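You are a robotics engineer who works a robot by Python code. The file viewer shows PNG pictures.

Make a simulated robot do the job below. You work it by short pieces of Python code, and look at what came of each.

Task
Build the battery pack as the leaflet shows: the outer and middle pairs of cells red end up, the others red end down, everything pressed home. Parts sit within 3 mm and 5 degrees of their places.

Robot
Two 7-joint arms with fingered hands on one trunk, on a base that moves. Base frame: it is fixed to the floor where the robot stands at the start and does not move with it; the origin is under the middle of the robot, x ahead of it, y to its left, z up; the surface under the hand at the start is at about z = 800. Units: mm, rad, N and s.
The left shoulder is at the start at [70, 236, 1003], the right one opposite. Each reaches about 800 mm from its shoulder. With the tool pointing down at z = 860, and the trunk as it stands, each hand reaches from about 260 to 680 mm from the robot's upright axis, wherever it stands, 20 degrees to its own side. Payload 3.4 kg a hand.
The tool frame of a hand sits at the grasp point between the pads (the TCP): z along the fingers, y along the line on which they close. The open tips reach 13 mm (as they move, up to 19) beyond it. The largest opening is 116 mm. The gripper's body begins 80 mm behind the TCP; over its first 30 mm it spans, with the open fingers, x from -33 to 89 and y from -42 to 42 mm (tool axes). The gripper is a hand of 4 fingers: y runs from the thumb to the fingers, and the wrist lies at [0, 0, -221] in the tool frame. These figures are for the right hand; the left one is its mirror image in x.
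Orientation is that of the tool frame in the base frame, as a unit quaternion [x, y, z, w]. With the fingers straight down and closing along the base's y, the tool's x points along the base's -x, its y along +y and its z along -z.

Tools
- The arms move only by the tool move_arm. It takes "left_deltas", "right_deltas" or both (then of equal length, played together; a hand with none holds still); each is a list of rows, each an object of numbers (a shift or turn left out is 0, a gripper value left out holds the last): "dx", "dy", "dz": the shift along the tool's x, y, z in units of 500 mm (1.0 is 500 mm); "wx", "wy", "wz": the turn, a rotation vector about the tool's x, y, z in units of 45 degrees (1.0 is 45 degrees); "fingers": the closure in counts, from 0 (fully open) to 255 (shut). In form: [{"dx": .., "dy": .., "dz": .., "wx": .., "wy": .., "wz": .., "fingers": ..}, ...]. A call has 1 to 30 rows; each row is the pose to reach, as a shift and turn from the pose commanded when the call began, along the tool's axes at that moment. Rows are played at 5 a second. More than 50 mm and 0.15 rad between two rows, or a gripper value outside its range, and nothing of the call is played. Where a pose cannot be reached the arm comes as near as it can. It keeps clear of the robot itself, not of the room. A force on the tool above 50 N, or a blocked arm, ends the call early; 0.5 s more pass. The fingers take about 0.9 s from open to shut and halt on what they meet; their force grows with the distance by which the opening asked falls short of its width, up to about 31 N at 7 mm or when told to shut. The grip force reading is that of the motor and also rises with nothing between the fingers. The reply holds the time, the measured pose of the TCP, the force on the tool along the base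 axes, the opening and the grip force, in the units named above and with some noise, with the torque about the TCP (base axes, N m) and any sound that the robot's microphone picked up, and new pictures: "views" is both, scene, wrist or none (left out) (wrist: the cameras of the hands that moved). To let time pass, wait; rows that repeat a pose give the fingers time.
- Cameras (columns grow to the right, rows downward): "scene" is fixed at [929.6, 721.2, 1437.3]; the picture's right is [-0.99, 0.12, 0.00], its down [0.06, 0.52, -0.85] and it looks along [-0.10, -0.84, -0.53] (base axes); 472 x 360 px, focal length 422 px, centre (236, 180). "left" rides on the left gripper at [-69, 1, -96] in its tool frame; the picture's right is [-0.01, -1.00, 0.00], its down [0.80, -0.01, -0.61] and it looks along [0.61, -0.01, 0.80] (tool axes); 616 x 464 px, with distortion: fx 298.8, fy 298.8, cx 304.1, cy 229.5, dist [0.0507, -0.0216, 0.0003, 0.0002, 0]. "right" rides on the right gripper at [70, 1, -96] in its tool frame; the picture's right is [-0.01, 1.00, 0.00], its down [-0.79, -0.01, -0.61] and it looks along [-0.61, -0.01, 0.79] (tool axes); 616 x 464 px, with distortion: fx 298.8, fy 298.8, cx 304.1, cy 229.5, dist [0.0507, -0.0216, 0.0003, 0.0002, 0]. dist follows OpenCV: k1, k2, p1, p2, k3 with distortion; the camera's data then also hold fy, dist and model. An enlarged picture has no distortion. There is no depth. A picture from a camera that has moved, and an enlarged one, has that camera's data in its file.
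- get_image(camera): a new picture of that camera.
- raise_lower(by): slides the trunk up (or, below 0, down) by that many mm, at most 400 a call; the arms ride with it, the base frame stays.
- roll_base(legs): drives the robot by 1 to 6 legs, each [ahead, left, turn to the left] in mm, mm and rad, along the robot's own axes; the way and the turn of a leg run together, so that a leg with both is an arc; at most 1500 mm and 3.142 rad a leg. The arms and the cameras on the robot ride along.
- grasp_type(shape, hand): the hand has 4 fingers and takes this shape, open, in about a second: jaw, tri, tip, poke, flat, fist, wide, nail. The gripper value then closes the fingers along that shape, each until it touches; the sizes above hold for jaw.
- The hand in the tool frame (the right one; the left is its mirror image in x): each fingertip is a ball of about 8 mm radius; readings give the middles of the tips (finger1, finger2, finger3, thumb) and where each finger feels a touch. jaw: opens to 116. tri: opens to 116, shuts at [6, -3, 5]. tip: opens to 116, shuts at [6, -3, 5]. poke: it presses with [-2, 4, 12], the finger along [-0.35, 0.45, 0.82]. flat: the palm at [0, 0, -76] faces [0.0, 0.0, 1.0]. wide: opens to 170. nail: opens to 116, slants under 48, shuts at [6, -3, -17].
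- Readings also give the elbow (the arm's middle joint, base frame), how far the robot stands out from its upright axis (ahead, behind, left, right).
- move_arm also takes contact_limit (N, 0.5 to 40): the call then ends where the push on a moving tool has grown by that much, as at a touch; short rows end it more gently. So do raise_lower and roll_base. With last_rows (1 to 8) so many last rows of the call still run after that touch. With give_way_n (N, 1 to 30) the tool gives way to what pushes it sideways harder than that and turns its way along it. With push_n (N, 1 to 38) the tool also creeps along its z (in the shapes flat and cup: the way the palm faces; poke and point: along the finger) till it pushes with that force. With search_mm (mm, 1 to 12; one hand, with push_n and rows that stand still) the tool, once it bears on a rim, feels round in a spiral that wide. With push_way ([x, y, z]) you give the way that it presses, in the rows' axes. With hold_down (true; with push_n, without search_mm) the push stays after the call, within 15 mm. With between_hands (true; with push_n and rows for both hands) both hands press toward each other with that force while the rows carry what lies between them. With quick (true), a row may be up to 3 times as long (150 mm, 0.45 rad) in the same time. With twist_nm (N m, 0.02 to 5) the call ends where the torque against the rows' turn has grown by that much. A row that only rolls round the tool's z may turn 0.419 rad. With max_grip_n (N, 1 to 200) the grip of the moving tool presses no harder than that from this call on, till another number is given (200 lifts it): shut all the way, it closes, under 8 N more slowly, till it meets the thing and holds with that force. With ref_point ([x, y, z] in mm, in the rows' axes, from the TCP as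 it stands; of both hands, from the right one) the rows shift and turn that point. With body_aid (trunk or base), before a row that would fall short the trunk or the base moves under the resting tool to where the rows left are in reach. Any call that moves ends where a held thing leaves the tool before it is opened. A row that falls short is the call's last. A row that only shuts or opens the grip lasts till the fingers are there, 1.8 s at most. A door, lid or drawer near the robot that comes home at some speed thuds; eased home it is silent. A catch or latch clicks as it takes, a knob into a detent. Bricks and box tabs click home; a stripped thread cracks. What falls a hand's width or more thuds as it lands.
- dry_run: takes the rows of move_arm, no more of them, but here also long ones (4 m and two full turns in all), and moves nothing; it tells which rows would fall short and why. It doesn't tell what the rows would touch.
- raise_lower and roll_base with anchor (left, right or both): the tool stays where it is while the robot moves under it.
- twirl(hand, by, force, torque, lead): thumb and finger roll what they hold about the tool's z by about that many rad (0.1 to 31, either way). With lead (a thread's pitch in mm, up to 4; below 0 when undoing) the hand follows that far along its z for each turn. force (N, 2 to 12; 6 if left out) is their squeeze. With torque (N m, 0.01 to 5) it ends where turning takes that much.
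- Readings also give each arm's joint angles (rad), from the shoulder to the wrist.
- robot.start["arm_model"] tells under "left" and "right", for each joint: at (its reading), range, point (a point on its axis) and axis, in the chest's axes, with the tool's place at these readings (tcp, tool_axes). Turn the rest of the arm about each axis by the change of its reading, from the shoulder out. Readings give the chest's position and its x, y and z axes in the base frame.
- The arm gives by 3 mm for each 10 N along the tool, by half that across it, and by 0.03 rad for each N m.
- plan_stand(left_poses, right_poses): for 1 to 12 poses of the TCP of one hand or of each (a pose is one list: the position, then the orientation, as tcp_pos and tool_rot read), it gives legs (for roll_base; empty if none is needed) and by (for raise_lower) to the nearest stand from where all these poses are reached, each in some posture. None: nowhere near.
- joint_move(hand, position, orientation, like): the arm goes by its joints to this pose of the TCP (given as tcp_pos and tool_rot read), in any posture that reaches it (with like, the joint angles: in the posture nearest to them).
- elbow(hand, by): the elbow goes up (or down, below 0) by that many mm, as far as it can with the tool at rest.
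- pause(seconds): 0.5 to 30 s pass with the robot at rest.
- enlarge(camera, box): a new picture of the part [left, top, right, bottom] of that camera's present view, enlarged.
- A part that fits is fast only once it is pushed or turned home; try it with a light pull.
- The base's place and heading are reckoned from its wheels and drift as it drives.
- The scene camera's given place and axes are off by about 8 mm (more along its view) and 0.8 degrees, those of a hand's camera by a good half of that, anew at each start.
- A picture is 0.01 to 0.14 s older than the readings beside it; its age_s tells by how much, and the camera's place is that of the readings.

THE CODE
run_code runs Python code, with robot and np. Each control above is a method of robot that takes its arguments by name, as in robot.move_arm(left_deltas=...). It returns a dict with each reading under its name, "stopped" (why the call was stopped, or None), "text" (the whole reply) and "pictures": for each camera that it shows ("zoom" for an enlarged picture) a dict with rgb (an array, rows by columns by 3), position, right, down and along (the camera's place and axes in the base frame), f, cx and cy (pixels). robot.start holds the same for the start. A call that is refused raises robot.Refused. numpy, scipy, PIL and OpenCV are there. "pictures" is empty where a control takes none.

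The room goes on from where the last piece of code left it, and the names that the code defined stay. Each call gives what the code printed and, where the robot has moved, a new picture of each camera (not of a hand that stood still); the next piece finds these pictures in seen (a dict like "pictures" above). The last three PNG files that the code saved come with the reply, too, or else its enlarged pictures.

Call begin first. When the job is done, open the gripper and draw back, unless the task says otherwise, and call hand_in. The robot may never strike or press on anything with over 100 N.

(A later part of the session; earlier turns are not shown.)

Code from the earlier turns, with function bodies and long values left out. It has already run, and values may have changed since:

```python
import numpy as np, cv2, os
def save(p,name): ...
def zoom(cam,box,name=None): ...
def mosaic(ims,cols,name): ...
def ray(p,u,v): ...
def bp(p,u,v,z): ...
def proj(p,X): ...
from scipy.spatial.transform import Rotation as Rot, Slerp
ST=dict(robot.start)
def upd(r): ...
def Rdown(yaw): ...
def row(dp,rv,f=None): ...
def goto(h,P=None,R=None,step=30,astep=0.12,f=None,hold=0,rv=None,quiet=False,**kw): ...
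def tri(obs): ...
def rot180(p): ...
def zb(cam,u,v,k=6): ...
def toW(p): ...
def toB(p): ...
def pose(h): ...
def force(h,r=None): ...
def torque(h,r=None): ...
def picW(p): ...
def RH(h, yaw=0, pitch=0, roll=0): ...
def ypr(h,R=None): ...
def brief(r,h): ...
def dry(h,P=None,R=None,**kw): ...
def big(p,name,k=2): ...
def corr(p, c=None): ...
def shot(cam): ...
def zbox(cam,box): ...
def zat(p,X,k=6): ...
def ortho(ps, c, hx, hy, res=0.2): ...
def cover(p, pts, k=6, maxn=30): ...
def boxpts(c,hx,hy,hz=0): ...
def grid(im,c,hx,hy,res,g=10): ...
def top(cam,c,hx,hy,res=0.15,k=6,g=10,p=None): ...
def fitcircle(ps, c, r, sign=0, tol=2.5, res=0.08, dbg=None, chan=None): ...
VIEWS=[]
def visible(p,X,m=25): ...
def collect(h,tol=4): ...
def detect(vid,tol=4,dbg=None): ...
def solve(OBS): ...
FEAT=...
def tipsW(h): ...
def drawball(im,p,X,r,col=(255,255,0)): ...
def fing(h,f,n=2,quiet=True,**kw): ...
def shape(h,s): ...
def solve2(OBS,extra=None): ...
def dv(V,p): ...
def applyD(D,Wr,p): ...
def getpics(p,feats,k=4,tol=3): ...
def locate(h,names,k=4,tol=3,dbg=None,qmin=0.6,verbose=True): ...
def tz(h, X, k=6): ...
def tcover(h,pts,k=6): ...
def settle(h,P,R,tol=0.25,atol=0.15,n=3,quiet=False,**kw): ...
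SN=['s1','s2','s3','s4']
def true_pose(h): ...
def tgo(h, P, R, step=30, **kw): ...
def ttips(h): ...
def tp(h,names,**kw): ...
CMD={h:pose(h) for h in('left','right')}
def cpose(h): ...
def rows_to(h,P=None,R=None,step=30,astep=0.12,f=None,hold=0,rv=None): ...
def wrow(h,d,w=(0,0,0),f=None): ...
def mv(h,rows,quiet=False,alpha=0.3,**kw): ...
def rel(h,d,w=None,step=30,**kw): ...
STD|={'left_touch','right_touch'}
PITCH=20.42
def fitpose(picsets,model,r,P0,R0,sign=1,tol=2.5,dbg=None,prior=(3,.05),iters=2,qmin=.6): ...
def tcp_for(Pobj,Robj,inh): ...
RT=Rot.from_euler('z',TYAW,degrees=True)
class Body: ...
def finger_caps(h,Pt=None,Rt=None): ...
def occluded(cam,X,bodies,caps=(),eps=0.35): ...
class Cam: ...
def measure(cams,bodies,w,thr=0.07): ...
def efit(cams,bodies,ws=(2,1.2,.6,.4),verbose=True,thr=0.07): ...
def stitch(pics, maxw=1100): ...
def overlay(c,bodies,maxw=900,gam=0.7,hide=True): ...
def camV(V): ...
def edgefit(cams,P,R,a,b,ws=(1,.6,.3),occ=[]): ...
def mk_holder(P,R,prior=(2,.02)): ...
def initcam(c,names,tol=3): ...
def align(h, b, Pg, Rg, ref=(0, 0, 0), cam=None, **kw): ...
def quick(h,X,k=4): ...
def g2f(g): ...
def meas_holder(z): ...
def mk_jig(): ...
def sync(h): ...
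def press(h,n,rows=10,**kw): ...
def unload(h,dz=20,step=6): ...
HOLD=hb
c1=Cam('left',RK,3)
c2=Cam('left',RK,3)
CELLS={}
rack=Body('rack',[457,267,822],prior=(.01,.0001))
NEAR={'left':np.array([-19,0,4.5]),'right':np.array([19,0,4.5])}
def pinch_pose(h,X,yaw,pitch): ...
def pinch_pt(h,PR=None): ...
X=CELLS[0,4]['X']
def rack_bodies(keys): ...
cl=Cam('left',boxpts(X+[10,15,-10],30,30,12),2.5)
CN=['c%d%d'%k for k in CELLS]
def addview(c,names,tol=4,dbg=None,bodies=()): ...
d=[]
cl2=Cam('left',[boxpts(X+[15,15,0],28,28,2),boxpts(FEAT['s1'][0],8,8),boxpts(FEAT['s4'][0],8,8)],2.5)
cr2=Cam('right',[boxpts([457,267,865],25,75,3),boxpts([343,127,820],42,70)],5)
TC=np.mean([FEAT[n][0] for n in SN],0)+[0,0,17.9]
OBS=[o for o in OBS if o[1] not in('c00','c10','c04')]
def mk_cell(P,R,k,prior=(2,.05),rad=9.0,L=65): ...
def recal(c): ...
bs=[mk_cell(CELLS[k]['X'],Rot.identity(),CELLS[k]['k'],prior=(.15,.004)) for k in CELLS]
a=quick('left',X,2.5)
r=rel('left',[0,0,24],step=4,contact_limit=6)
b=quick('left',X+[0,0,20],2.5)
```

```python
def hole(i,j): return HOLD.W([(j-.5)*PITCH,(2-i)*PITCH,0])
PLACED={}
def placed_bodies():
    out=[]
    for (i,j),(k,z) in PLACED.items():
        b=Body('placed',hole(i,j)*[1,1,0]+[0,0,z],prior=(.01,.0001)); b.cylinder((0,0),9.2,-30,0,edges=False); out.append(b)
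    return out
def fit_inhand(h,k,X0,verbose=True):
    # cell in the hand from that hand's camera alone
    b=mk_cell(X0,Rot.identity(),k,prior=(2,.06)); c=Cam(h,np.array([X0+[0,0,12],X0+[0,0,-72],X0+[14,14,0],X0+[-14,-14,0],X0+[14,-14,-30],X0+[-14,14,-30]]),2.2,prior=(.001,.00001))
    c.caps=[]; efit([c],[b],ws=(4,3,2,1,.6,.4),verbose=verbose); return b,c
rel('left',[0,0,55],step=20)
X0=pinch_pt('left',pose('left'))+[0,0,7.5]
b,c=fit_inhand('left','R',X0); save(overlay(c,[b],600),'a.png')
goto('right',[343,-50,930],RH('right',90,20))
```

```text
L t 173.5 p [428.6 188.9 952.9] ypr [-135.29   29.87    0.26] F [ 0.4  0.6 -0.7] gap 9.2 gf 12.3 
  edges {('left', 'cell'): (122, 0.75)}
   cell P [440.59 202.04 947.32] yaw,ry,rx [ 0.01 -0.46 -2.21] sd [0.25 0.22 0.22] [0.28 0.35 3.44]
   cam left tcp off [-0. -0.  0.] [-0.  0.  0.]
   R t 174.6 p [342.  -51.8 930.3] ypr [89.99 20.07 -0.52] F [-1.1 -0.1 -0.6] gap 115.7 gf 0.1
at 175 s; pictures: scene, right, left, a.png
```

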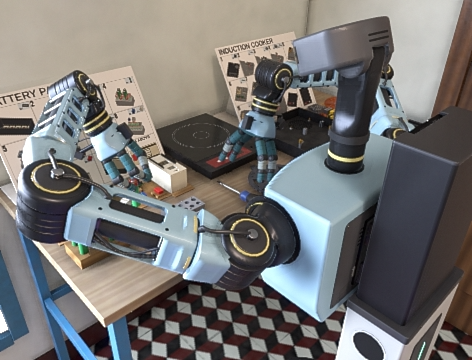

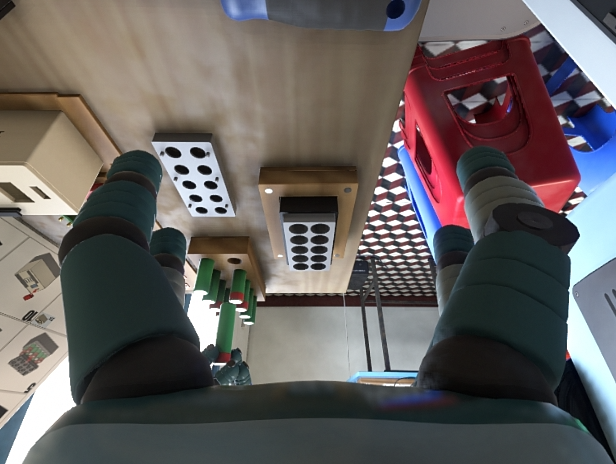

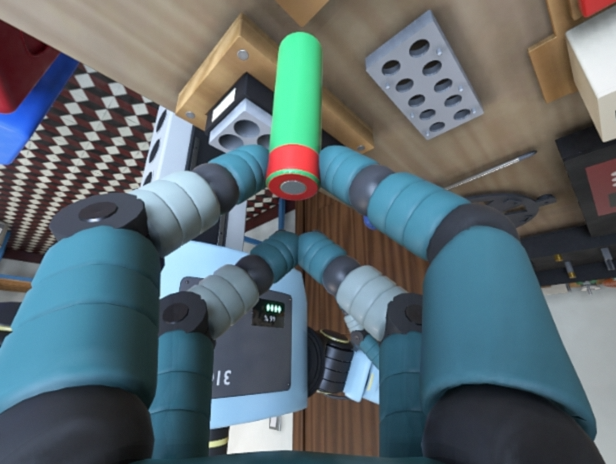

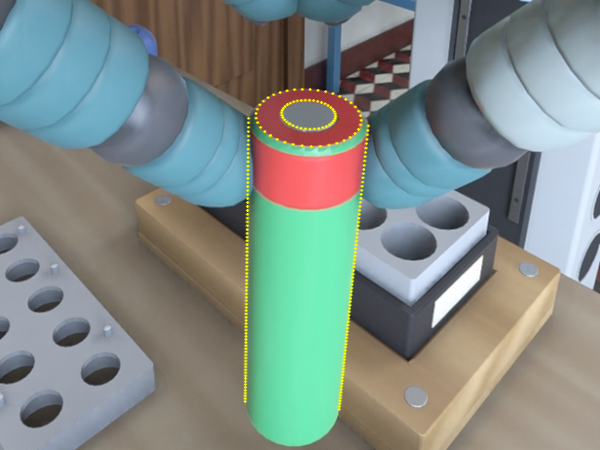

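```python
def upright(b,yaw=0):
    # smallest rotation that makes the body's z vertical
    z=b.R.apply([0,0,1]); a=np.cross(z,[0,0,1]); n=np.linalg.norm(a)
    return Rot.from_rotvec(a/n*np.arcsin(n)) if n>1e-9 else Rot.identity()
def inhand(b,PR): return (PR[1].inv().apply(b.P-PR[0]),PR[1].inv()*b.R)
def frominh(inh,PR): return PR[0]+PR[1].apply(inh[0]),PR[1]*inh[1]
b.P=b.P-np.array([.7,.7,.5])*2
INH=inhand(b,(c.P0,c.R0))
Rg=Rot.from_euler('z',-45,degrees=True)*upright(b)*c.R0
H=hole(0,0); Pg=H+[0,0,65+6]-Rg.apply(INH[0])
goto('left',Pg+[0,0,25],Rg,step=25); goto('left',Pg,Rg,step=12)
P,R=frominh(INH,pose('left'))
def two_cams(H,top):
    cl=Cam('left',np.r_[boxpts(H,16,30),boxpts(top,12,12)],2.2)
    cr=Cam('right',[np.r_[boxpts(H,16,12),boxpts(top,14,10)],boxpts(HOLD.P,26,54)],6)
    return cl,cr
cl,cr=two_cams(H,P)
hb=mk_holder(HOLD.P,HOLD.R,prior=(.01,.0001))
for rad in(9.0,9.1,9.2):
    b=mk_cell(P,R,'R',rad=rad); cl.D[:]=0; cr.D[:]=0; efit([cl,cr],[hb,b],ws=(3,2,1,.6,.4)); print(rad,'bottom',b.W([0,0,-65]),'hole',H)
save(overlay(cl,[hb,b],800),'a.png'); save(overlay(cr,[hb,b],900),'b.png')
```

```text
L t 176.5 p [314.2 166.2 950.1] ypr [-179.53   28.65   -2.15] F [0.2 0.7 0.2] gap 9.2 gf 12.2 
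   L t 177.5 p [316.1 166.5 924.9] ypr [-179.37   28.73   -2.13] F [-0.4  0.8  0.1] gap 9.2 gf 12.3 
  edges {('left', 'holder'): (110, 0.86), ('left', 'cell'): (97, 0.66), ('right', 'holder'): (324, 0.93), ('right', 'cell'): (67, 0.64)}
   cell P [331.24 168.57 920.25] yaw,ry,rx [-46.3   -0.04   0.55] sd [0.14 0.13 0.18] [0.13 0.14 2.6 ]
   cam left tcp off [-0.39  0.16  0.21] [-0.01  0.04 -0.05]
   cam right tcp off [-0.78  0.51  1.48] [ 0.08  0.12 -0.09]
9.0 bottom [331.72 168.96 855.25] hole [331.48 167.5  848.4 ]
  edges {('left', 'holder'): (108, 0.88), ('left', 'cell'): (99, 0.74), ('right', 'holder'): (323, 0.94), ('right', 'cell'): (61, 0.75)}
   cell P [331.45 168.49 920.38] yaw,ry,rx [-45.25   0.13   0.38] sd [0.13 0.13 0.15] [0.12 0.15 2.86]
   cam left tcp off [-0.35  0.17  0.23] [-0.02  0.05 -0.06]
   cam right tcp off [-0.8   0.44  1.55] [ 0.07  0.11 -0.09]
9.1 bottom [331.65 168.89 855.38] hole [331.48 167.5  848.4 ]
  edges {('left', 'holder'): (109, 0.91), ('left', 'cell'): (100, 0.68), ('right', 'holder'): (323, 0.96), ('right', 'cell'): (60, 0.63)}
   cell P [331.55 168.4  920.5 ] yaw,ry,rx [-43.76   0.3    0.25] sd [0.14 0.13 0.17] [0.14 0.17 2.37]
   cam left tcp off [-0.3   0.17  0.3 ] [-0.01  0.05 -0.05]
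   cam right tcp off [-0.8   0.42  1.56] [ 0.07  0.11 -0.09]
9.2 bottom [331.5  168.84 855.5 ] hole [331.48 167.5  848.4 ]
at 177 s; pictures: scene, left, a.png, b.png
```

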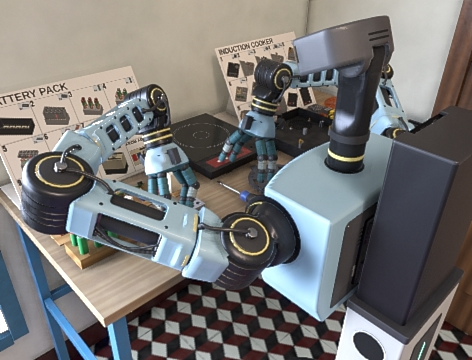

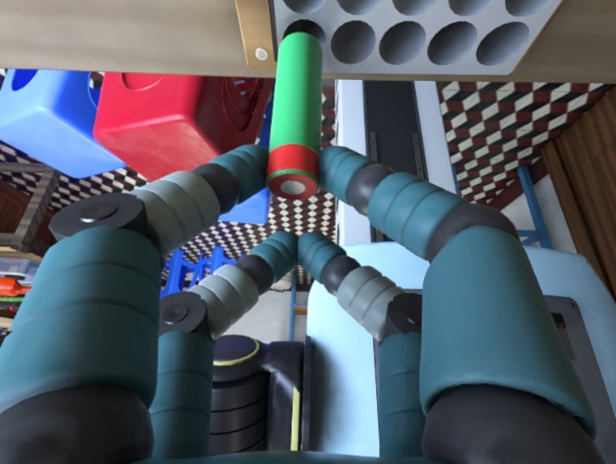

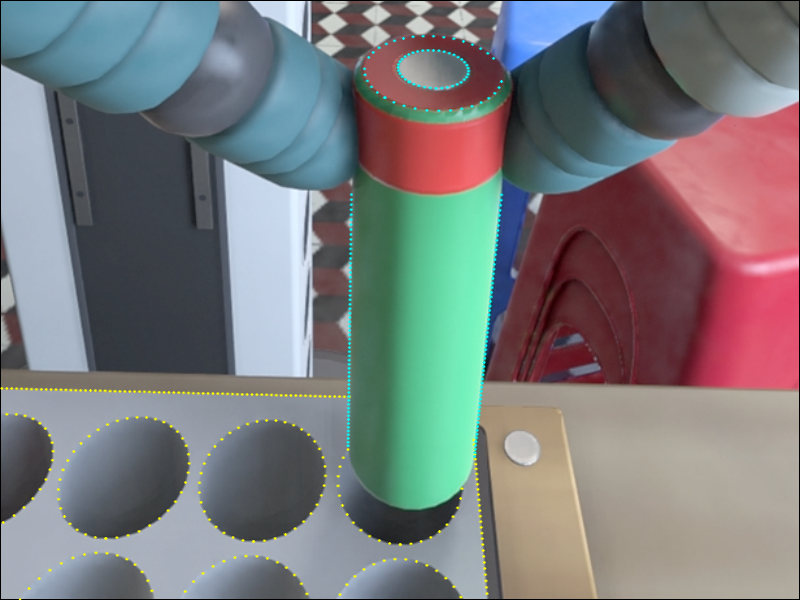

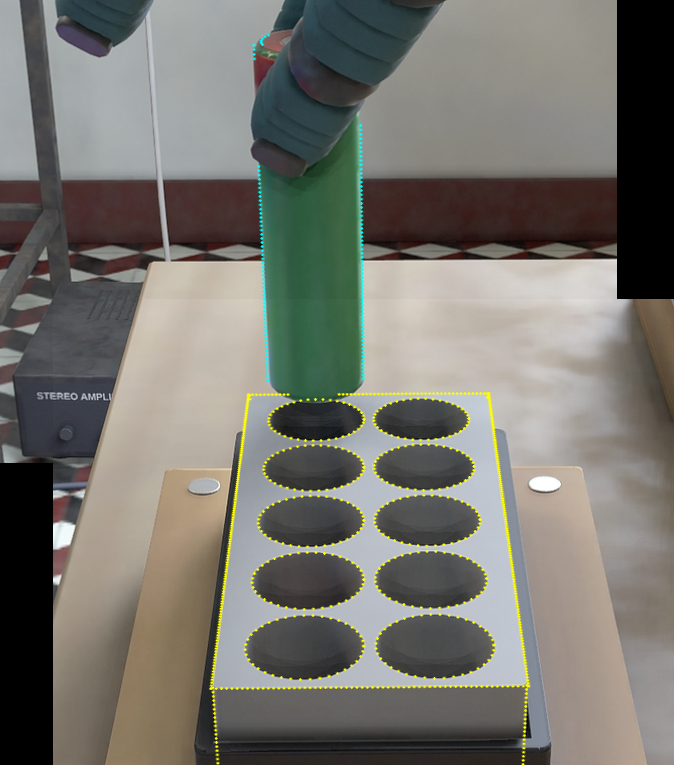

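```python
def mk_cell(P,R,k,prior=(2,.05),rad=9.1,L=65):
    b=Body('cell',P,R,prior); b.cylinder((0,0),rad,-L+.8,-.8,step=1.5)
    if k=='G': b.circ((0,0,0),7.2,n=24)
    else: b.circ((0,0,0),4.04,n=16); b.circ((0,0,-.3),7.95,n=24)
    return b
b=mk_cell(P,R,'R'); cl.D[:]=0; cr.D[:]=0; efit([cl,cr],[hb,b],ws=(3,2,1,.6,.4),verbose=False)
align('left',b,H+[0,0,3],upright(b)*b.R,ref=[0,0,-65],cam=cl)
r=rel('left',[0,0,-10],step=1.2,contact_limit=3,alpha=0)
mosaic([quick('right',H+[0,0,15],6),quick('left',H+[0,0,15],2.5)],2,'a.png')
```

```text
align: shift [ 0.06 -0.92 -3.94] turn [-0.39  0.17 -0.  ]
   L t 178.1 p [316.1 165.9 921.6] ypr [-179.91   28.91   -1.25] F [ 0.2  0.1 -0.8] gap 9.2 gf 12.2 
   L t 180.2 p [315.4 166.3 911.6] ypr [-179.65   28.76   -1.27] F [ 0.1  0.1 -0.1] gap 9.2 gf 12.6
at 180 s; pictures: scene, left, a.png
```

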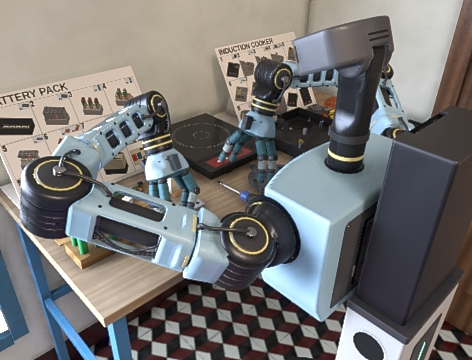

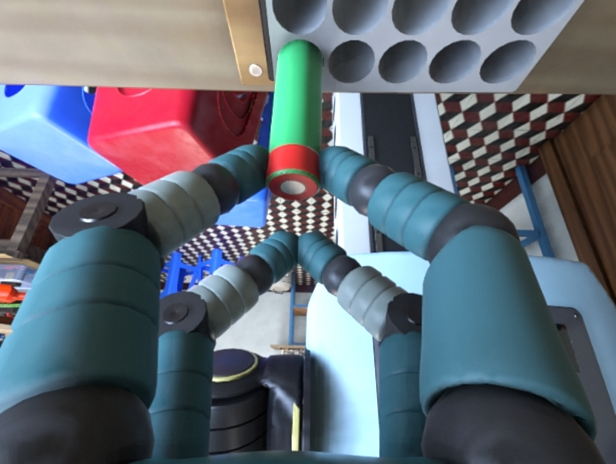

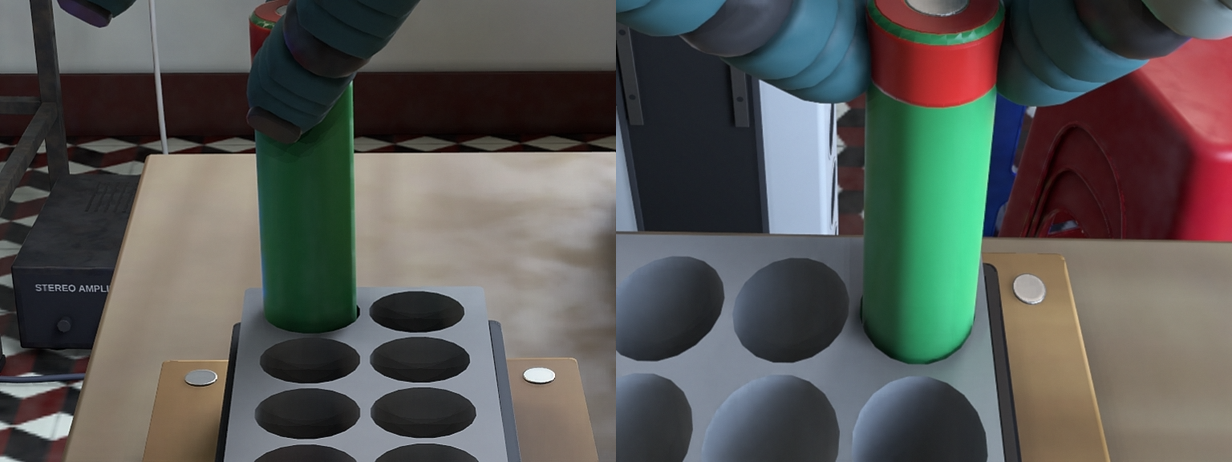

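```python
r=rel('left',[0,0,-24],step=4,contact_limit=4,alpha=0)
r=rel('left',[0,0,-13],step=1.3,contact_limit=4,alpha=0); print(r.get('left_touch'), pinch_pt('left',pose('left')))
mosaic([quick('right',H+[0,0,15],6),quick('left',H+[0,0,15],2.5)],2,'a.png')
```

```text
L t 182.2 p [316.1 166.3 887. ] ypr [-179.73   28.8    -1.35] F [-0.5  0.5  0.1] gap 9.2 gf 11.6 
   L t 185.1 p [315.3 165.  877.3] ypr [-179.75   28.65   -1.3 ] F [0.7 0.1 1.1] gap 9.3 gf 12.3 STOP: stopped in row 11 (left hand): the force on the tool changed by as much as was asked; the commanded pose now lies on the row's line, as far along as the tool got
     > stopped in row 11 (left hand): the force on the tool changed by as much as was asked; the commanded pose now lies on the row's line, as far along as the tool got
[[-19.2, 9.7, 3.8], None, None, [-19.0, -7.1, 4.3]] [329.79 165.21 864.24]
at 185 s; pictures: scene, left, a.png
```

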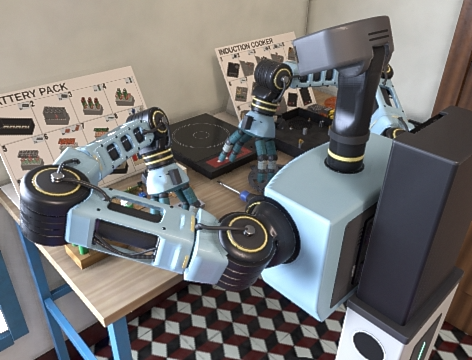

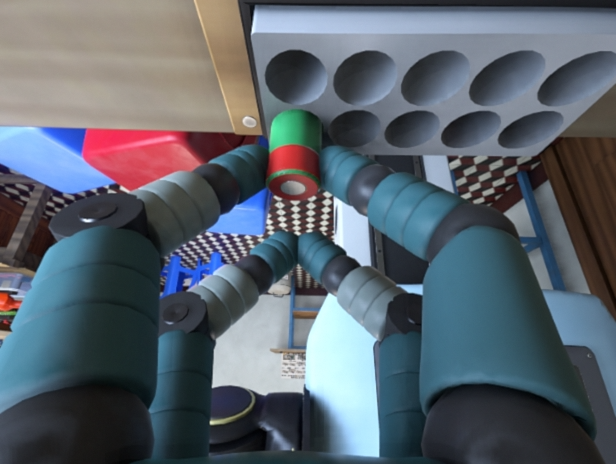

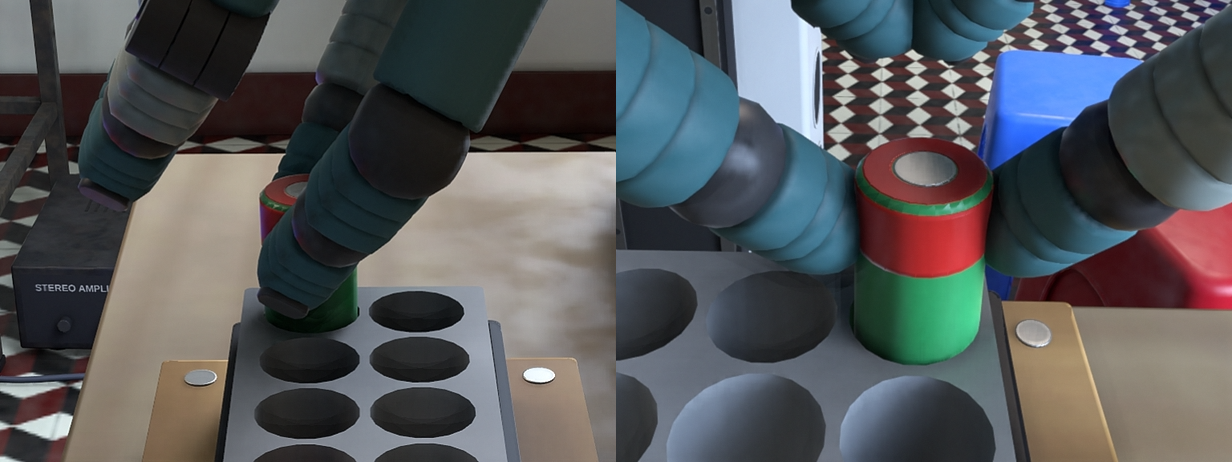

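```python
fing('left',g2f(27),n=3)
rel('left',[0,0,25],step=8)
P,R=pinch_pose('left',H*[1,1,0]+[0,0,873+8+6],-180,30); goto('left',P,R,f=255,hold=3)
print(ST['left_fingertips'],ST['left_finger_force'])
r=rel('left',[0,0,-9],step=1.2,contact_limit=2.5); print(pinch_pt('left',pose('left')),r.get('left_touch'))
def down(h): return [float(v) for v in CMD[h][1].inv().apply([0,0,-1])]
a=quick('right',H+[0,0,25],6)
r=press('left',18,10,push_way=down('left')); print(pinch_pt('left',pose('left')))
mosaic([a,quick('right',H+[0,0,25],6)],2,'a.png')
unload('left',30)
```

```text
L t 187.9 p [317.  165.5 902.9] ypr [-179.75   28.65   -1.3 ] F [ 0.7  0.2 -0.7] gap 28.2 gf 0.1 
   L t 189.2 p [317.7 168.6 899.4] ypr [-179.62   30.11   -0.32] F [ 0.3 -0.2 -0.3] gap 0.0 gf 0.1 
[[-19.1, 7.0, 5.6], [19.2, 8.1, 4.6], [18.9, -8.2, 4.0], [-18.5, -8.5, 4.8]] 0.1
   L t 190.6 p [317.3 167.9 897.1] ypr [-179.58   30.06   -0.49] F [0.4 1.3 1.7] gap 0.0 gf 12.2 STOP: stopped in row 5 (left hand): the force on the tool changed by as much as was asked; the commanded pose now lies on the row's line, as far along as the tool got
     > stopped in row 5 (left hand): the force on the tool changed by as much as was asked; the commanded pose now lies on the row's line, as far along as the tool got
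[331.54 168.01 883.69] None
   L t 192.8 p [317.3 166.6 897.5] ypr [-179.62   29.86   -0.32] F [-1.2  2.  17.3] gap 0.0 gf 11.7 
[331.49 166.69 884.14]
   (pose differs from command by [ 0.91  1.07 -5.8 ] )
   L t 194.6 p [318.2 167.6 921.7] ypr [-179.68   30.26   -0.09] F [0.4 0.7 0.2] gap 0.0 gf 12.4
at 195 s; pictures: scene, left, a.png
```

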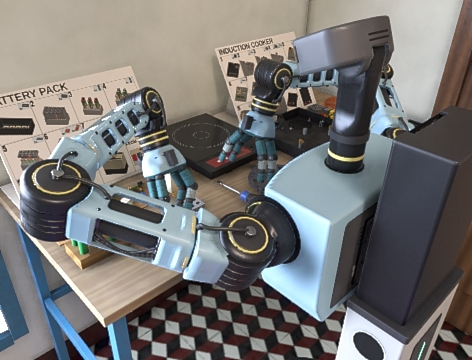

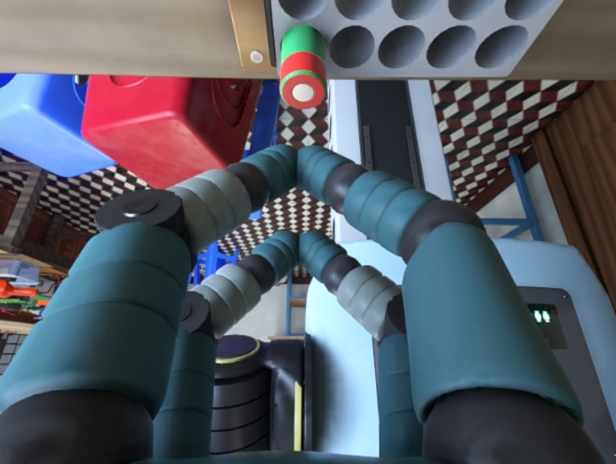

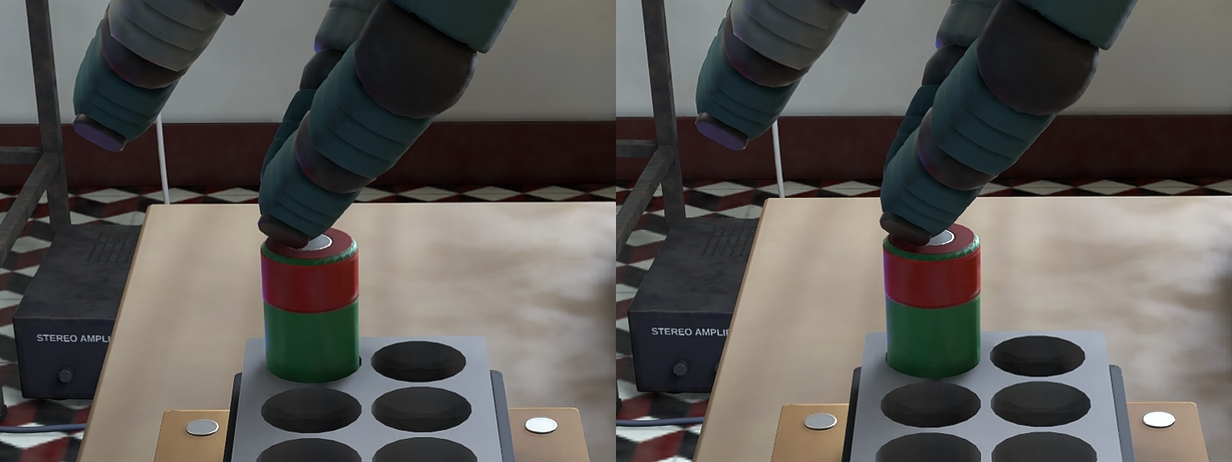

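```python
PLACED[0,0]=('R',873); del CELLS[0,4]
def pick_cell(key,depth=7.5):
    v=CELLS[key]; X=v['X']
    p=pinch_pt('left'); 
    if p[2]<903: rel('left',[0,0,905-p[2]],quiet=True)
    P,R=pinch_pose('left',X+[0,0,38],-135,30); goto('left',P,R,f=g2f(27),quiet=True)
    rel('left',[0,0,-24],step=12,quiet=True)
    r=rel('left',[0,0,-14-depth],step=4,contact_limit=3,quiet=True)
    if r['stopped']: raise Exception('touched on the way down')
    off=pinch_pt('left',pose('left'))-(X-[0,0,depth]); print(' pinch offset (reading)',off)
    r=fing('left',255,n=4,max_grip_n=12); t=r.get('left_touch'); print(' touch',t)
    if not t or t[0] is None or t[3] is None: raise Exception('no grip')
    r=rel('left',[0,0,26],step=4,contact_limit=6,quiet=True)
    if r['stopped']: raise Exception('stuck in rack')
    r=rel('left',[0,0,55],step=20,quiet=True); t=r.get('left_touch')
    if not t or t[0] is None or t[3] is None: raise Exception('lost')
    del CELLS[key]
    X0=pinch_pt('left',pose('left'))+[0,0,depth]
    b,c=fit_inhand('left',v['k'],X0); IM.append(overlay(c,[b],480))
    return dict(k=v['k'],inh=inhand(b,(c.P0,c.R0)),R=upright(b)*c.R0,depth=depth)
def hover_cell(g,ij,yaw=-180,clear=6):
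    H=hole(*ij); Rg=Rot.from_euler('z',yaw+135,degrees=True)*g['R']; Pg=H+[0,0,65+clear]-Rg.apply(g['inh'][0])
    goto('left',Pg+[0,0,35-clear],Rg,step=25,quiet=True); r=goto('left',Pg,Rg,step=5,contact_limit=3,quiet=True)
    if r['stopped']: raise Exception('touched while hovering')
    return look_cell(g,ij)
def look_cell(g,ij):
    H=hole(*ij); P,R=frominh(g['inh'],pose('left')); cl,cr=two_cams(H,P)
    hb=mk_holder(HOLD.P,HOLD.R,prior=(.01,.0001)); b=mk_cell(P,R,g['k'],prior=(1.5,.03)); pb=placed_bodies()
    st=efit([cl,cr],[hb,b]+pb,ws=(2.5,2,1,.6,.4)); bot=b.W([0,0,-65]); print(' bottom offset',bot-H,'tilt',np.degrees(upright(b).as_rotvec()))
    IM.extend([overlay(cl,[hb,b]+pb,480),overlay(cr,[hb,b]+pb,540)])
    q=min(np.mean(np.abs(st[h,'cell'])<.2) for h in('left','right'))
    g.update(b=b,cl=cl,ij=ij,q=q,inh=inhand(b,cl.tcp())); return g
def insert_cell(g,ztop=None):
    H=hole(*g['ij']); b=g['b']
    if g['q']<.5: raise Exception('poor fit %.2f'%g['q'])
    align('left',b,H+[0,0,3],upright(b)*b.R,ref=[0,0,-65],cam=g['cl'],quiet=True)
    r=rel('left',[0,0,-10],step=1.2,contact_limit=3,alpha=0,quiet=True)
    if r['stopped']: raise Exception('on the rim')
    top=H[2]+65-7
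    if ztop is None:
        r=rel('left',[0,0,-26],step=4,contact_limit=4,alpha=0,quiet=True)
        if r['stopped']: raise Exception('jam')
        r=rel('left',[0,0,-11],step=1.3,contact_limit=3,alpha=0,quiet=True)
    else:
        r=rel('left',[0,0,ztop-top],step=2.5,contact_limit=4,alpha=0,quiet=True)
        if r['stopped']: raise Exception('jam')
    zt=frominh(g['inh'],pose('left'))[0][2]; print(' cell top at release %.1f'%zt,'F',force('left'))
    if ztop is None and zt>876: raise Exception('not at the bottom')
    fing('left',g2f(25),n=3); rel('left',[0,0,905-pinch_pt('left')[2]],step=8,quiet=True); sync('left')
    PLACED[g['ij']]=(g['k'],873)
    IM.append(cv2.resize(quick('right',HOLD.P+[0,0,15],4.5),None,fx=.8,fy=.8,interpolation=cv2.INTER_AREA))
def brief(r,h):
    p,R=pose(h)
    print('  ',h[0].upper(),'t',r['clock'],'p',p.round(1),'ypr',ypr(h).round(2),'F',force(h).round(1),'gap',r[h+'_finger_gap'],'gf',r[h+'_finger_force'],('STOP: '+str(r['stopped'])[:70]) if r['stopped'] else '')
    for l in r['text'].split('\n'):
        k=l.split(':')[0]
        if k not in STD and 'joints allow' not in l and l.strip() and not l.startswith('stopped in row'): print('     >',l)
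def hasextra(r): return any(l.split(':')[0] not in STD and 'joints allow' not in l and l.strip() for l in r['text'].split('\n'))
_mv=mv
def mv(h,rows,quiet=False,**kw):
    r=_mv(h,rows,quiet=quiet,**kw)
    if quiet and not r['stopped'] and hasextra(r): brief(r,h)
    return r
IM=[]
try:
    g=pick_cell((0,3)); hover_cell(g,(0,1)); insert_cell(g)
finally: mosaic(IM,4,'a.png')
```

```text
pinch offset (reading) [-0.41 -0.76  1.28]
 touch [[-19.0, 6.2, 5.1], None, None, [-18.2, -9.9, 4.3]]
  edges {('left', 'cell'): (120, 0.78)}
   cell P [440.93 232.15 950.35] yaw,ry,rx [-0.01  1.17 -1.32] sd [0.24 0.22 0.2 ] [0.29 0.3  3.44]
   cam left tcp off [-0.  0.  0.] [ 0.  0. -0.]
  edges {('left', 'holder'): (175, 0.86), ('left', 'cell'): (95, 0.62), ('right', 'holder'): (302, 0.93), ('right', 'cell'): (64, 0.72)}
   cell P [351.49 167.95 919.43] yaw,ry,rx [-45.17  -0.82   0.7 ] sd [0.12 0.13 0.13] [0.14 0.15 1.72]
   cam left tcp off [-0.04  0.6  -0.39] [ 0.04  0.02 -0.06]
   cam right tcp off [ 0.21 -0.2   1.72] [ 0.06  0.02 -0.11]
 bottom offset [0.8  0.27 6.04] tilt [ 0.08  1.07 -0.  ]
  align: shift [ 0.49 -0.38 -2.75] turn [ 0.08  1.07 -0.  ]
   L t 214.1 p [336.4 168.  879. ] ypr [179.88  28.81  -0.46] F [-0.3 -0.   0. ] gap 10.5 gf 12.4 STOP: stopped in row 9 (left hand): the force on the tool changed by as much
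 cell top at release 874.8 F [-0.28 -0.04  0.  ]
at 217 s; pictures: scene, left, a.png
```

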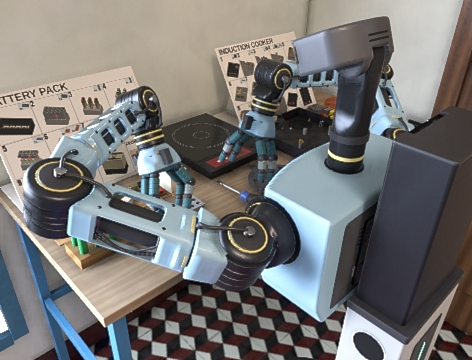

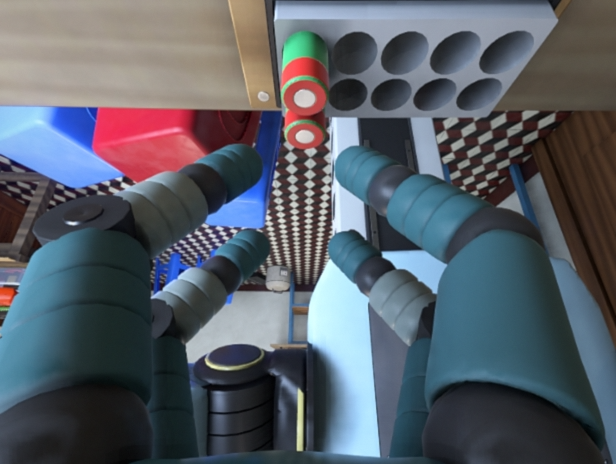

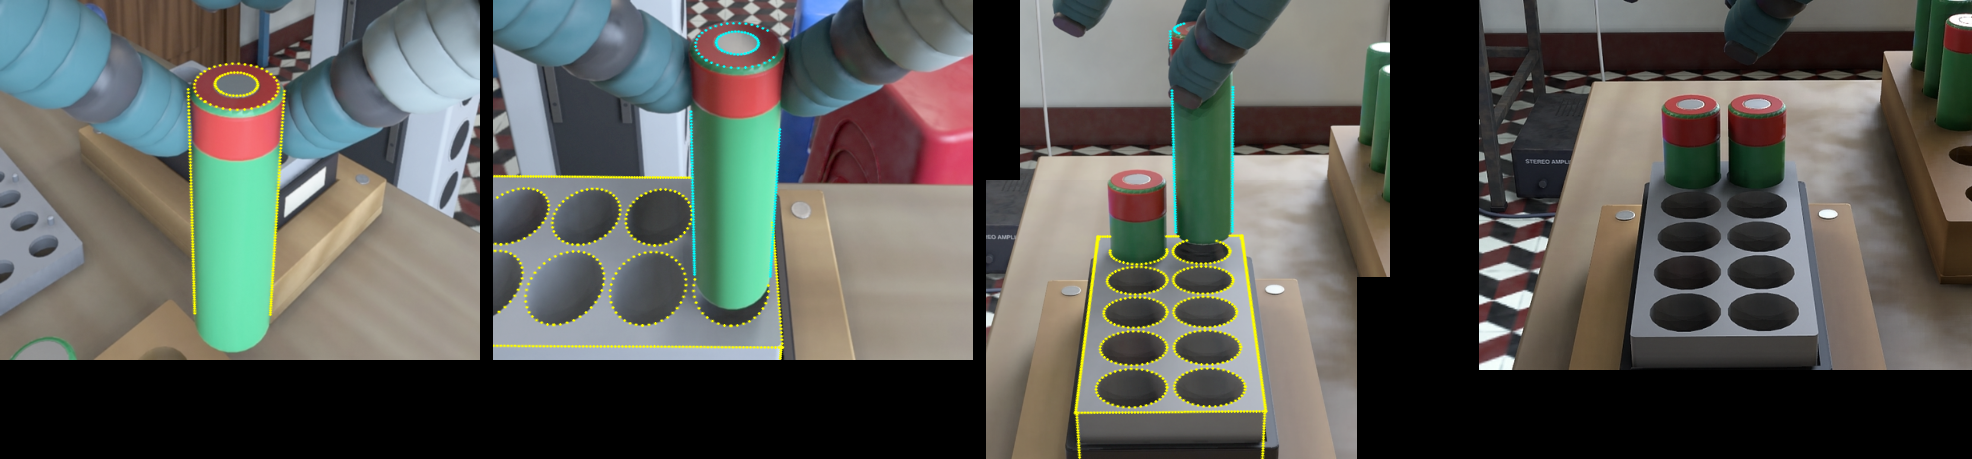

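```python
IM=[]
try:
    for key,ij in(((0,2),(2,0)),((1,2),(2,1))):
        g=pick_cell(key); hover_cell(g,ij); insert_cell(g)
finally: mosaic(IM,4,'a.png')
```

```text
pinch offset (reading) [-0.17 -0.97 -1.25]
 touch [[-18.0, 8.4, 3.9], None, None, [-18.9, -9.1, 4.6]]
  edges {('left', 'cell'): (112, 0.62)}
   cell P [438.1  267.18 948.61] yaw,ry,rx [-0.13  3.64 -4.05] sd [0.34 0.31 0.27] [0.41 0.44 3.43]
   cam left tcp off [ 0. -0. -0.] [-0. -0.  0.]
  edges {('left', 'holder'): (152, 0.83), ('left', 'cell'): (61, 0.69), ('right', 'holder'): (254, 0.92), ('right', 'cell'): (32, 0.41)}
   cell P [333.04 126.17 921.  ] yaw,ry,rx [-45.38   0.09   0.05] sd [0.16 0.13 0.15] [0.14 0.18 1.72]
   cam left tcp off [0.33 0.39 0.17] [ 0.03 -0.01  0.01]
   cam right tcp off [ 0.41 -0.22  1.67] [ 0.08 -0.03 -0.02]
 bottom offset [ 1.37 -0.37  7.6 ] tilt [-0.1  -0.03  0.  ]
  align: shift [-1.4   0.49 -4.61] turn [-0.1  -0.03  0.  ]
   L t 232.5 p [315.4 125.6 915.8] ypr [-179.69   24.85   -0.31] F [ 0.3 -0.5  1.3] gap 9.2 gf 12.2 STOP: stopped in row 7 (left hand): the force on the tool changed by as much
Traceback (most recent call last):
  File "code47", line 4, in <module>
    g=pick_cell(key); hover_cell(g,ij); insert_cell(g)
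                                        ~~~~~~~~~~~^^^
  File "code46", line 38, in insert_cell
    if r['stopped']: raise Exception('on the rim')
                     ^^^^^^^^^^^^^^^^^^^^^^^^^^^^^
Exception: on the rim
at 233 s; pictures: scene, left, a.png
```

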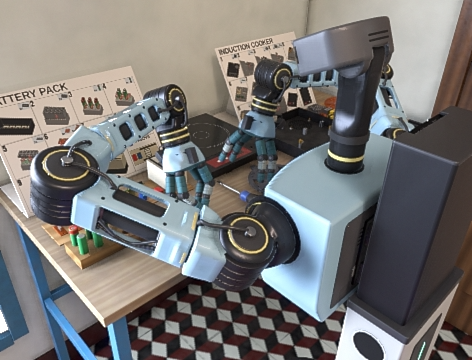

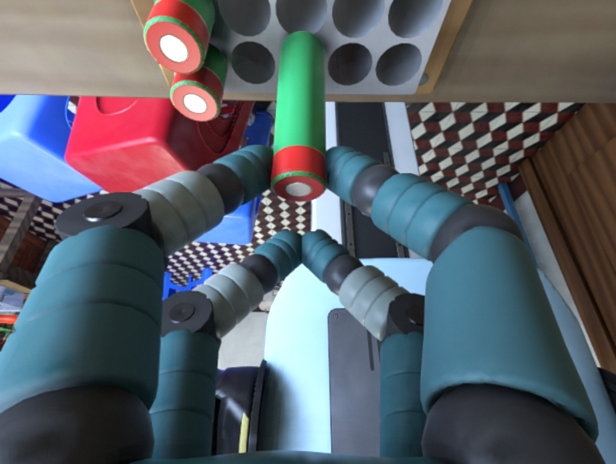

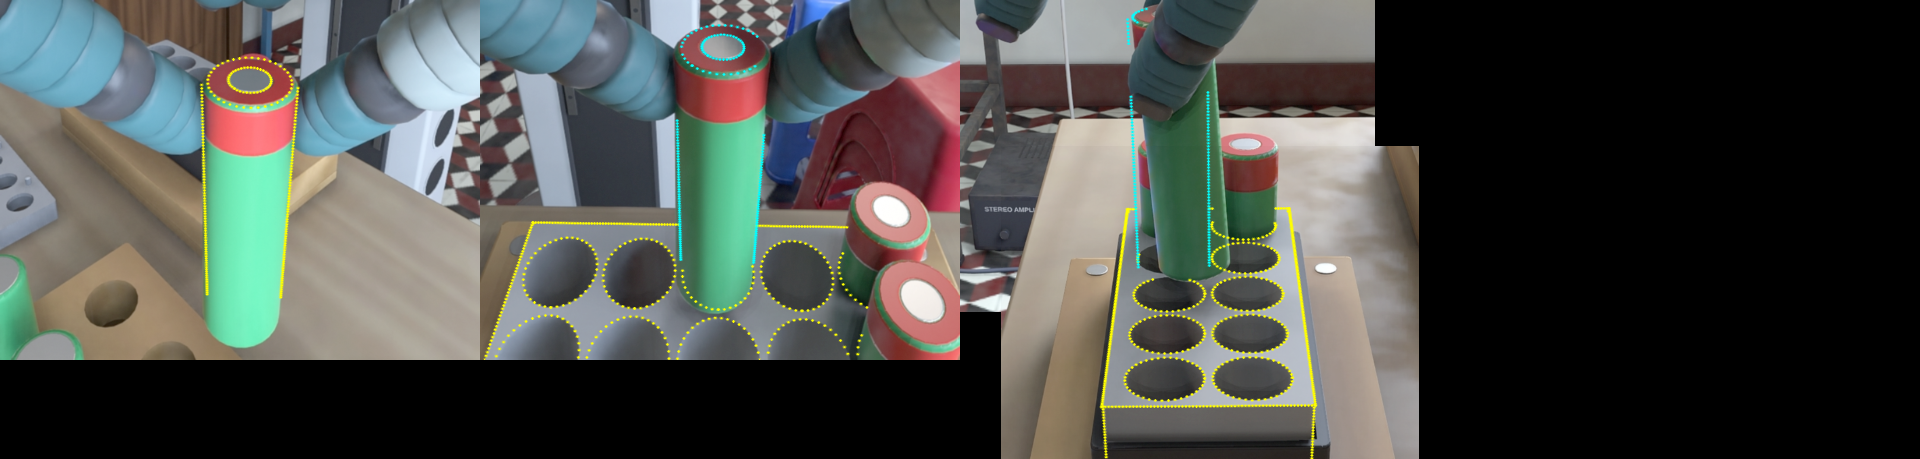

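```python
rel('left',[0,0,8],step=4)
def score(cams,bodies,bi):
    M=measure(cams,bodies,.5); out={}
    for m in M:
        if m['bi']!=bi: continue
        r=((proj(cams[m['ci']].pic(m['pi']),bodies[bi].W(m['m']))-m['e'])*m['n']).sum(1)/m['sc']; out[m['ci']]=out.get(m['ci'],0)+int((np.abs(r)<.2).sum())
    return [out.get(i,0) for i in range(len(cams))]
def look_cell(g,ij,tilts=(0,-3,3,-6,6)):
    H=hole(*ij); P,R=frominh(g['inh'],pose('left')); cl,cr=two_cams(H,P)
    hb=mk_holder(HOLD.P,HOLD.R,prior=(.01,.0001)); pb=placed_bodies()
    b=mk_cell(P,R,g['k'],prior=(.01,.0001)); b.cyl=[]; b.pts=b.pts[:0]; b.tan=b.tan[:0]; b.occ=[('cyl',np.array([0,0,-32.]),np.array([13,13,35.]))]
    efit([cl,cr],[hb,b]+pb,ws=(2.5,1.5,.6),verbose=False); D=[cl.D.copy(),cr.D.copy()]
    P,R=frominh(g['inh'],cl.tcp()); ax=cl.tcp()[1].apply([0,1,0]); piv=P+R.apply([0,0,-g['depth']]); res=[]
    for t in tilts:
        dR=Rot.from_rotvec(ax*np.radians(t)); b=mk_cell(piv+dR.apply(P-piv),dR*R,g['k'],prior=(1.5,.04)); cl.D,cr.D=D[0].copy(),D[1].copy()
        efit([cl,cr],[hb,b]+pb,ws=(2,1,.6,.4),verbose=False); s=score([cl,cr],[hb,b]+pb,1); res.append((sum(s),s,t,b,cl.D.copy(),cr.D.copy()))
        if s[0]>=70 and s[1]>=45: break
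    print(' starts',[(r[2],r[1]) for r in res]); _,s,t,b,cl.D,cr.D=max(res,key=lambda r:r[0])
    bot=b.W([0,0,-65]); print(' bottom offset',bot-H,'tilt',np.degrees(upright(b).as_rotvec()))
    IM.extend([overlay(cl,[hb,b]+pb,480),overlay(cr,[hb,b]+pb,540)])
    g.update(b=b,cl=cl,ij=ij,q=min(s[0]/110,s[1]/70),inh=inhand(b,cl.tcp())); return g
IM=[]
look_cell(g,(2,0)); mosaic(IM,2,'a.png'); print(g['q'])
```

```text
L t 233.5 p [316.9 125.2 922.1] ypr [-179.58   25.11   -0.34] F [ 0.1 -0.3  0.3] gap 9.3 gf 5.6 
 starts [(0, [48, 50]), (-3, [45, 57]), (3, [24, 12]), (-6, [28, 21]), (6, [41, 11])]
 bottom offset [ 3.85 -0.57  7.03] tilt [ 1.67  1.61 -0.  ]
0.4090909090909091
at 233 s; pictures: scene, left, a.png
```

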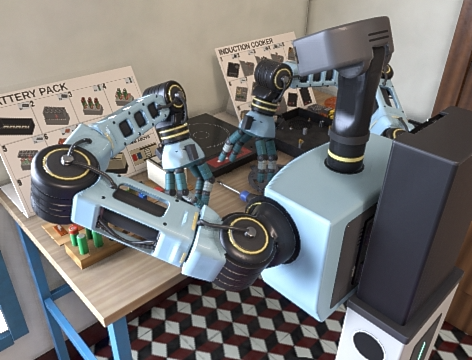

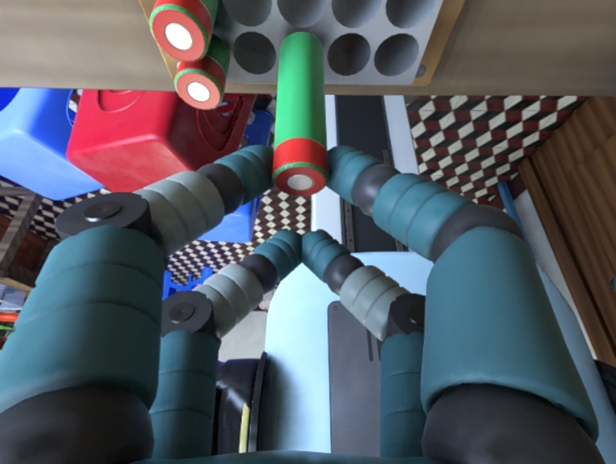

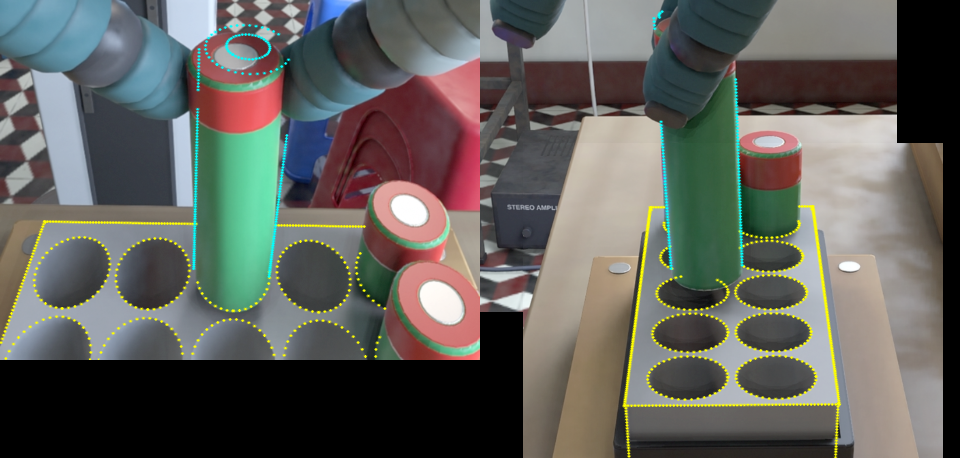

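```python
for i in range(2):
    r=upd(robot.pause(seconds=0.5)); print(r['left_finger_force'],r.get('left_touch'),r['left_fingertips'],r['left_mean force'])
mosaic([quick('right',hole(2,0)+[0,0,38],6),quick('left',hole(2,0)+[0,0,45],2.2)],2,'a.png')
```

```text
5.4 [[-19.0, 8.3, 4.4], None, None, [-18.0, -10.0, 3.8]] [[-19.3, 13.3, 4.0], [19.5, 4.2, 3.2], [19.6, -7.4, 4.0], [-17.9, -16.1, 5.4]] [0.47, -0.11, -0.57]
5.1 [[-19.4, 8.3, 3.5], None, None, [-19.6, -10.3, 4.7]] [[-19.3, 13.3, 4.0], [19.5, 4.2, 3.2], [19.6, -7.4, 4.0], [-17.9, -16.1, 5.4]] [-0.03, 0.02, -0.39]
at 234 s; pictures: scene, a.png
```

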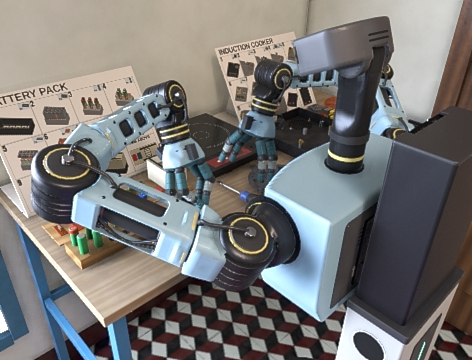

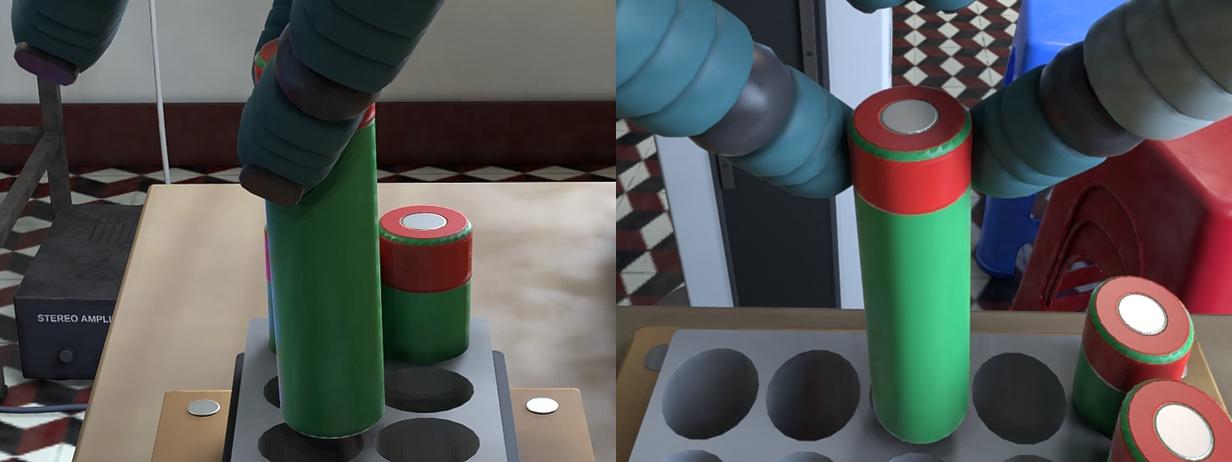

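```python
def look_cell(g,ij,tilts=(0,-3,3,-6,6),cams=None):
    H=hole(*ij); P,R=frominh(g['inh'],pose('left')); cl,cr=cams or two_cams(H,P); cl.D[:]=0; cr.D[:]=0
    hb=mk_holder(HOLD.P,HOLD.R,prior=(.01,.0001)); pb=placed_bodies()
    b=Body('cell',P,R,prior=(.01,.0001)); b.occ=[('cyl',np.array([0,0,-32.]),np.array([13,13,35.]))]
    efit([cl,cr],[hb,b]+pb,ws=(2.5,1.5,.6),verbose=False); D=[cl.D.copy(),cr.D.copy()]
    Pt,Rt=cl.tcp(); ax=Rt.apply([0,1,0]); tips=np.array(ST['left_fingertips']); piv=Pt+Rt.apply((tips[0]+tips[3])/2*[0,1,0]+NEAR['left']); res=[]
    R=frominh(g['inh'],(Pt,Rt))[1]
    for dep in(g['depth'],g['depth']-3,g['depth']+3):
      for t in tilts:
        dR=Rot.from_rotvec(ax*np.radians(t)); b=mk_cell(piv+(dR*R).apply([0,0,dep]),dR*R,g['k'],prior=(1.5,.04)); cl.D,cr.D=D[0].copy(),D[1].copy()
        efit([cl,cr],[hb,b]+pb,ws=(2.5,1.5,1,.6,.4),verbose=False); s=score([cl,cr],[hb,b]+pb,1); res.append((sum(s),s,(dep,t),b,cl.D.copy(),cr.D.copy()))
        if s[0]>=GOOD[0] and s[1]>=GOOD[1]: break
      else: continue
      break
    print(' starts',[(r[2],r[1]) for r in res]); _,s,t,b,cl.D,cr.D=max(res,key=lambda r:r[0])
    bot=b.W([0,0,-65]); print(' bottom offset',bot-H,'tilt',np.degrees(upright(b).as_rotvec()),'grip depth %.1f'%(b.P[2]-piv[2]))
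    IM.extend([overlay(cl,[hb,b]+pb,480),overlay(cr,[hb,b]+pb,540)])
    g.update(b=b,cl=cl,cr=cr,ij=ij,q=.5*min(s[0]/GOOD[0],s[1]/GOOD[1])*1.15,inh=inhand(b,cl.tcp())); return g
GOOD=[80,52]
IM=[]; g['depth']=5; Pt,Rt=pose('left'); g['inh']=(g['inh'][0],Rt.inv()*Rot.from_euler('y',-2,degrees=True))
look_cell(g,(2,0)); print(g['q'])
b=g['b']; hb=mk_holder(HOLD.P,HOLD.R,prior=(.01,.0001))
b2=Body('x',b.P,b.R); b2.circ((0,0,-11.3),9.1); b2.circ((0,0,-64.7),8.8); b2.occ=[]
mosaic([overlay(g['cl'],[hb,b,b2],900),overlay(g['cr'],[hb,b,b2],900)],2,'a.png')
```

```text
starts [((5, 0), [23, 59]), ((5, -3), [26, 60]), ((5, 3), [40, 12]), ((5, -6), [30, 27]), ((5, 6), [64, 9]), ((2, 0), [33, 62]), ((2, -3), [36, 61]), ((2, 3), [35, 14]), ((2, -6), [27, 27]), ((2, 6), [59, 13]), ((8, 0), [47, 58]), ((8, -3), [45, 59]), ((8, 3), [44, 36]), ((8, -6), [24, 23]), ((8, 6), [65, 12])]
 bottom offset [ 4.16 -2.73  5.42] tilt [ 0.38  1.68 -0.  ] grip depth 8.1
0.33781249999999996
at 234 s; pictures: a.png
```

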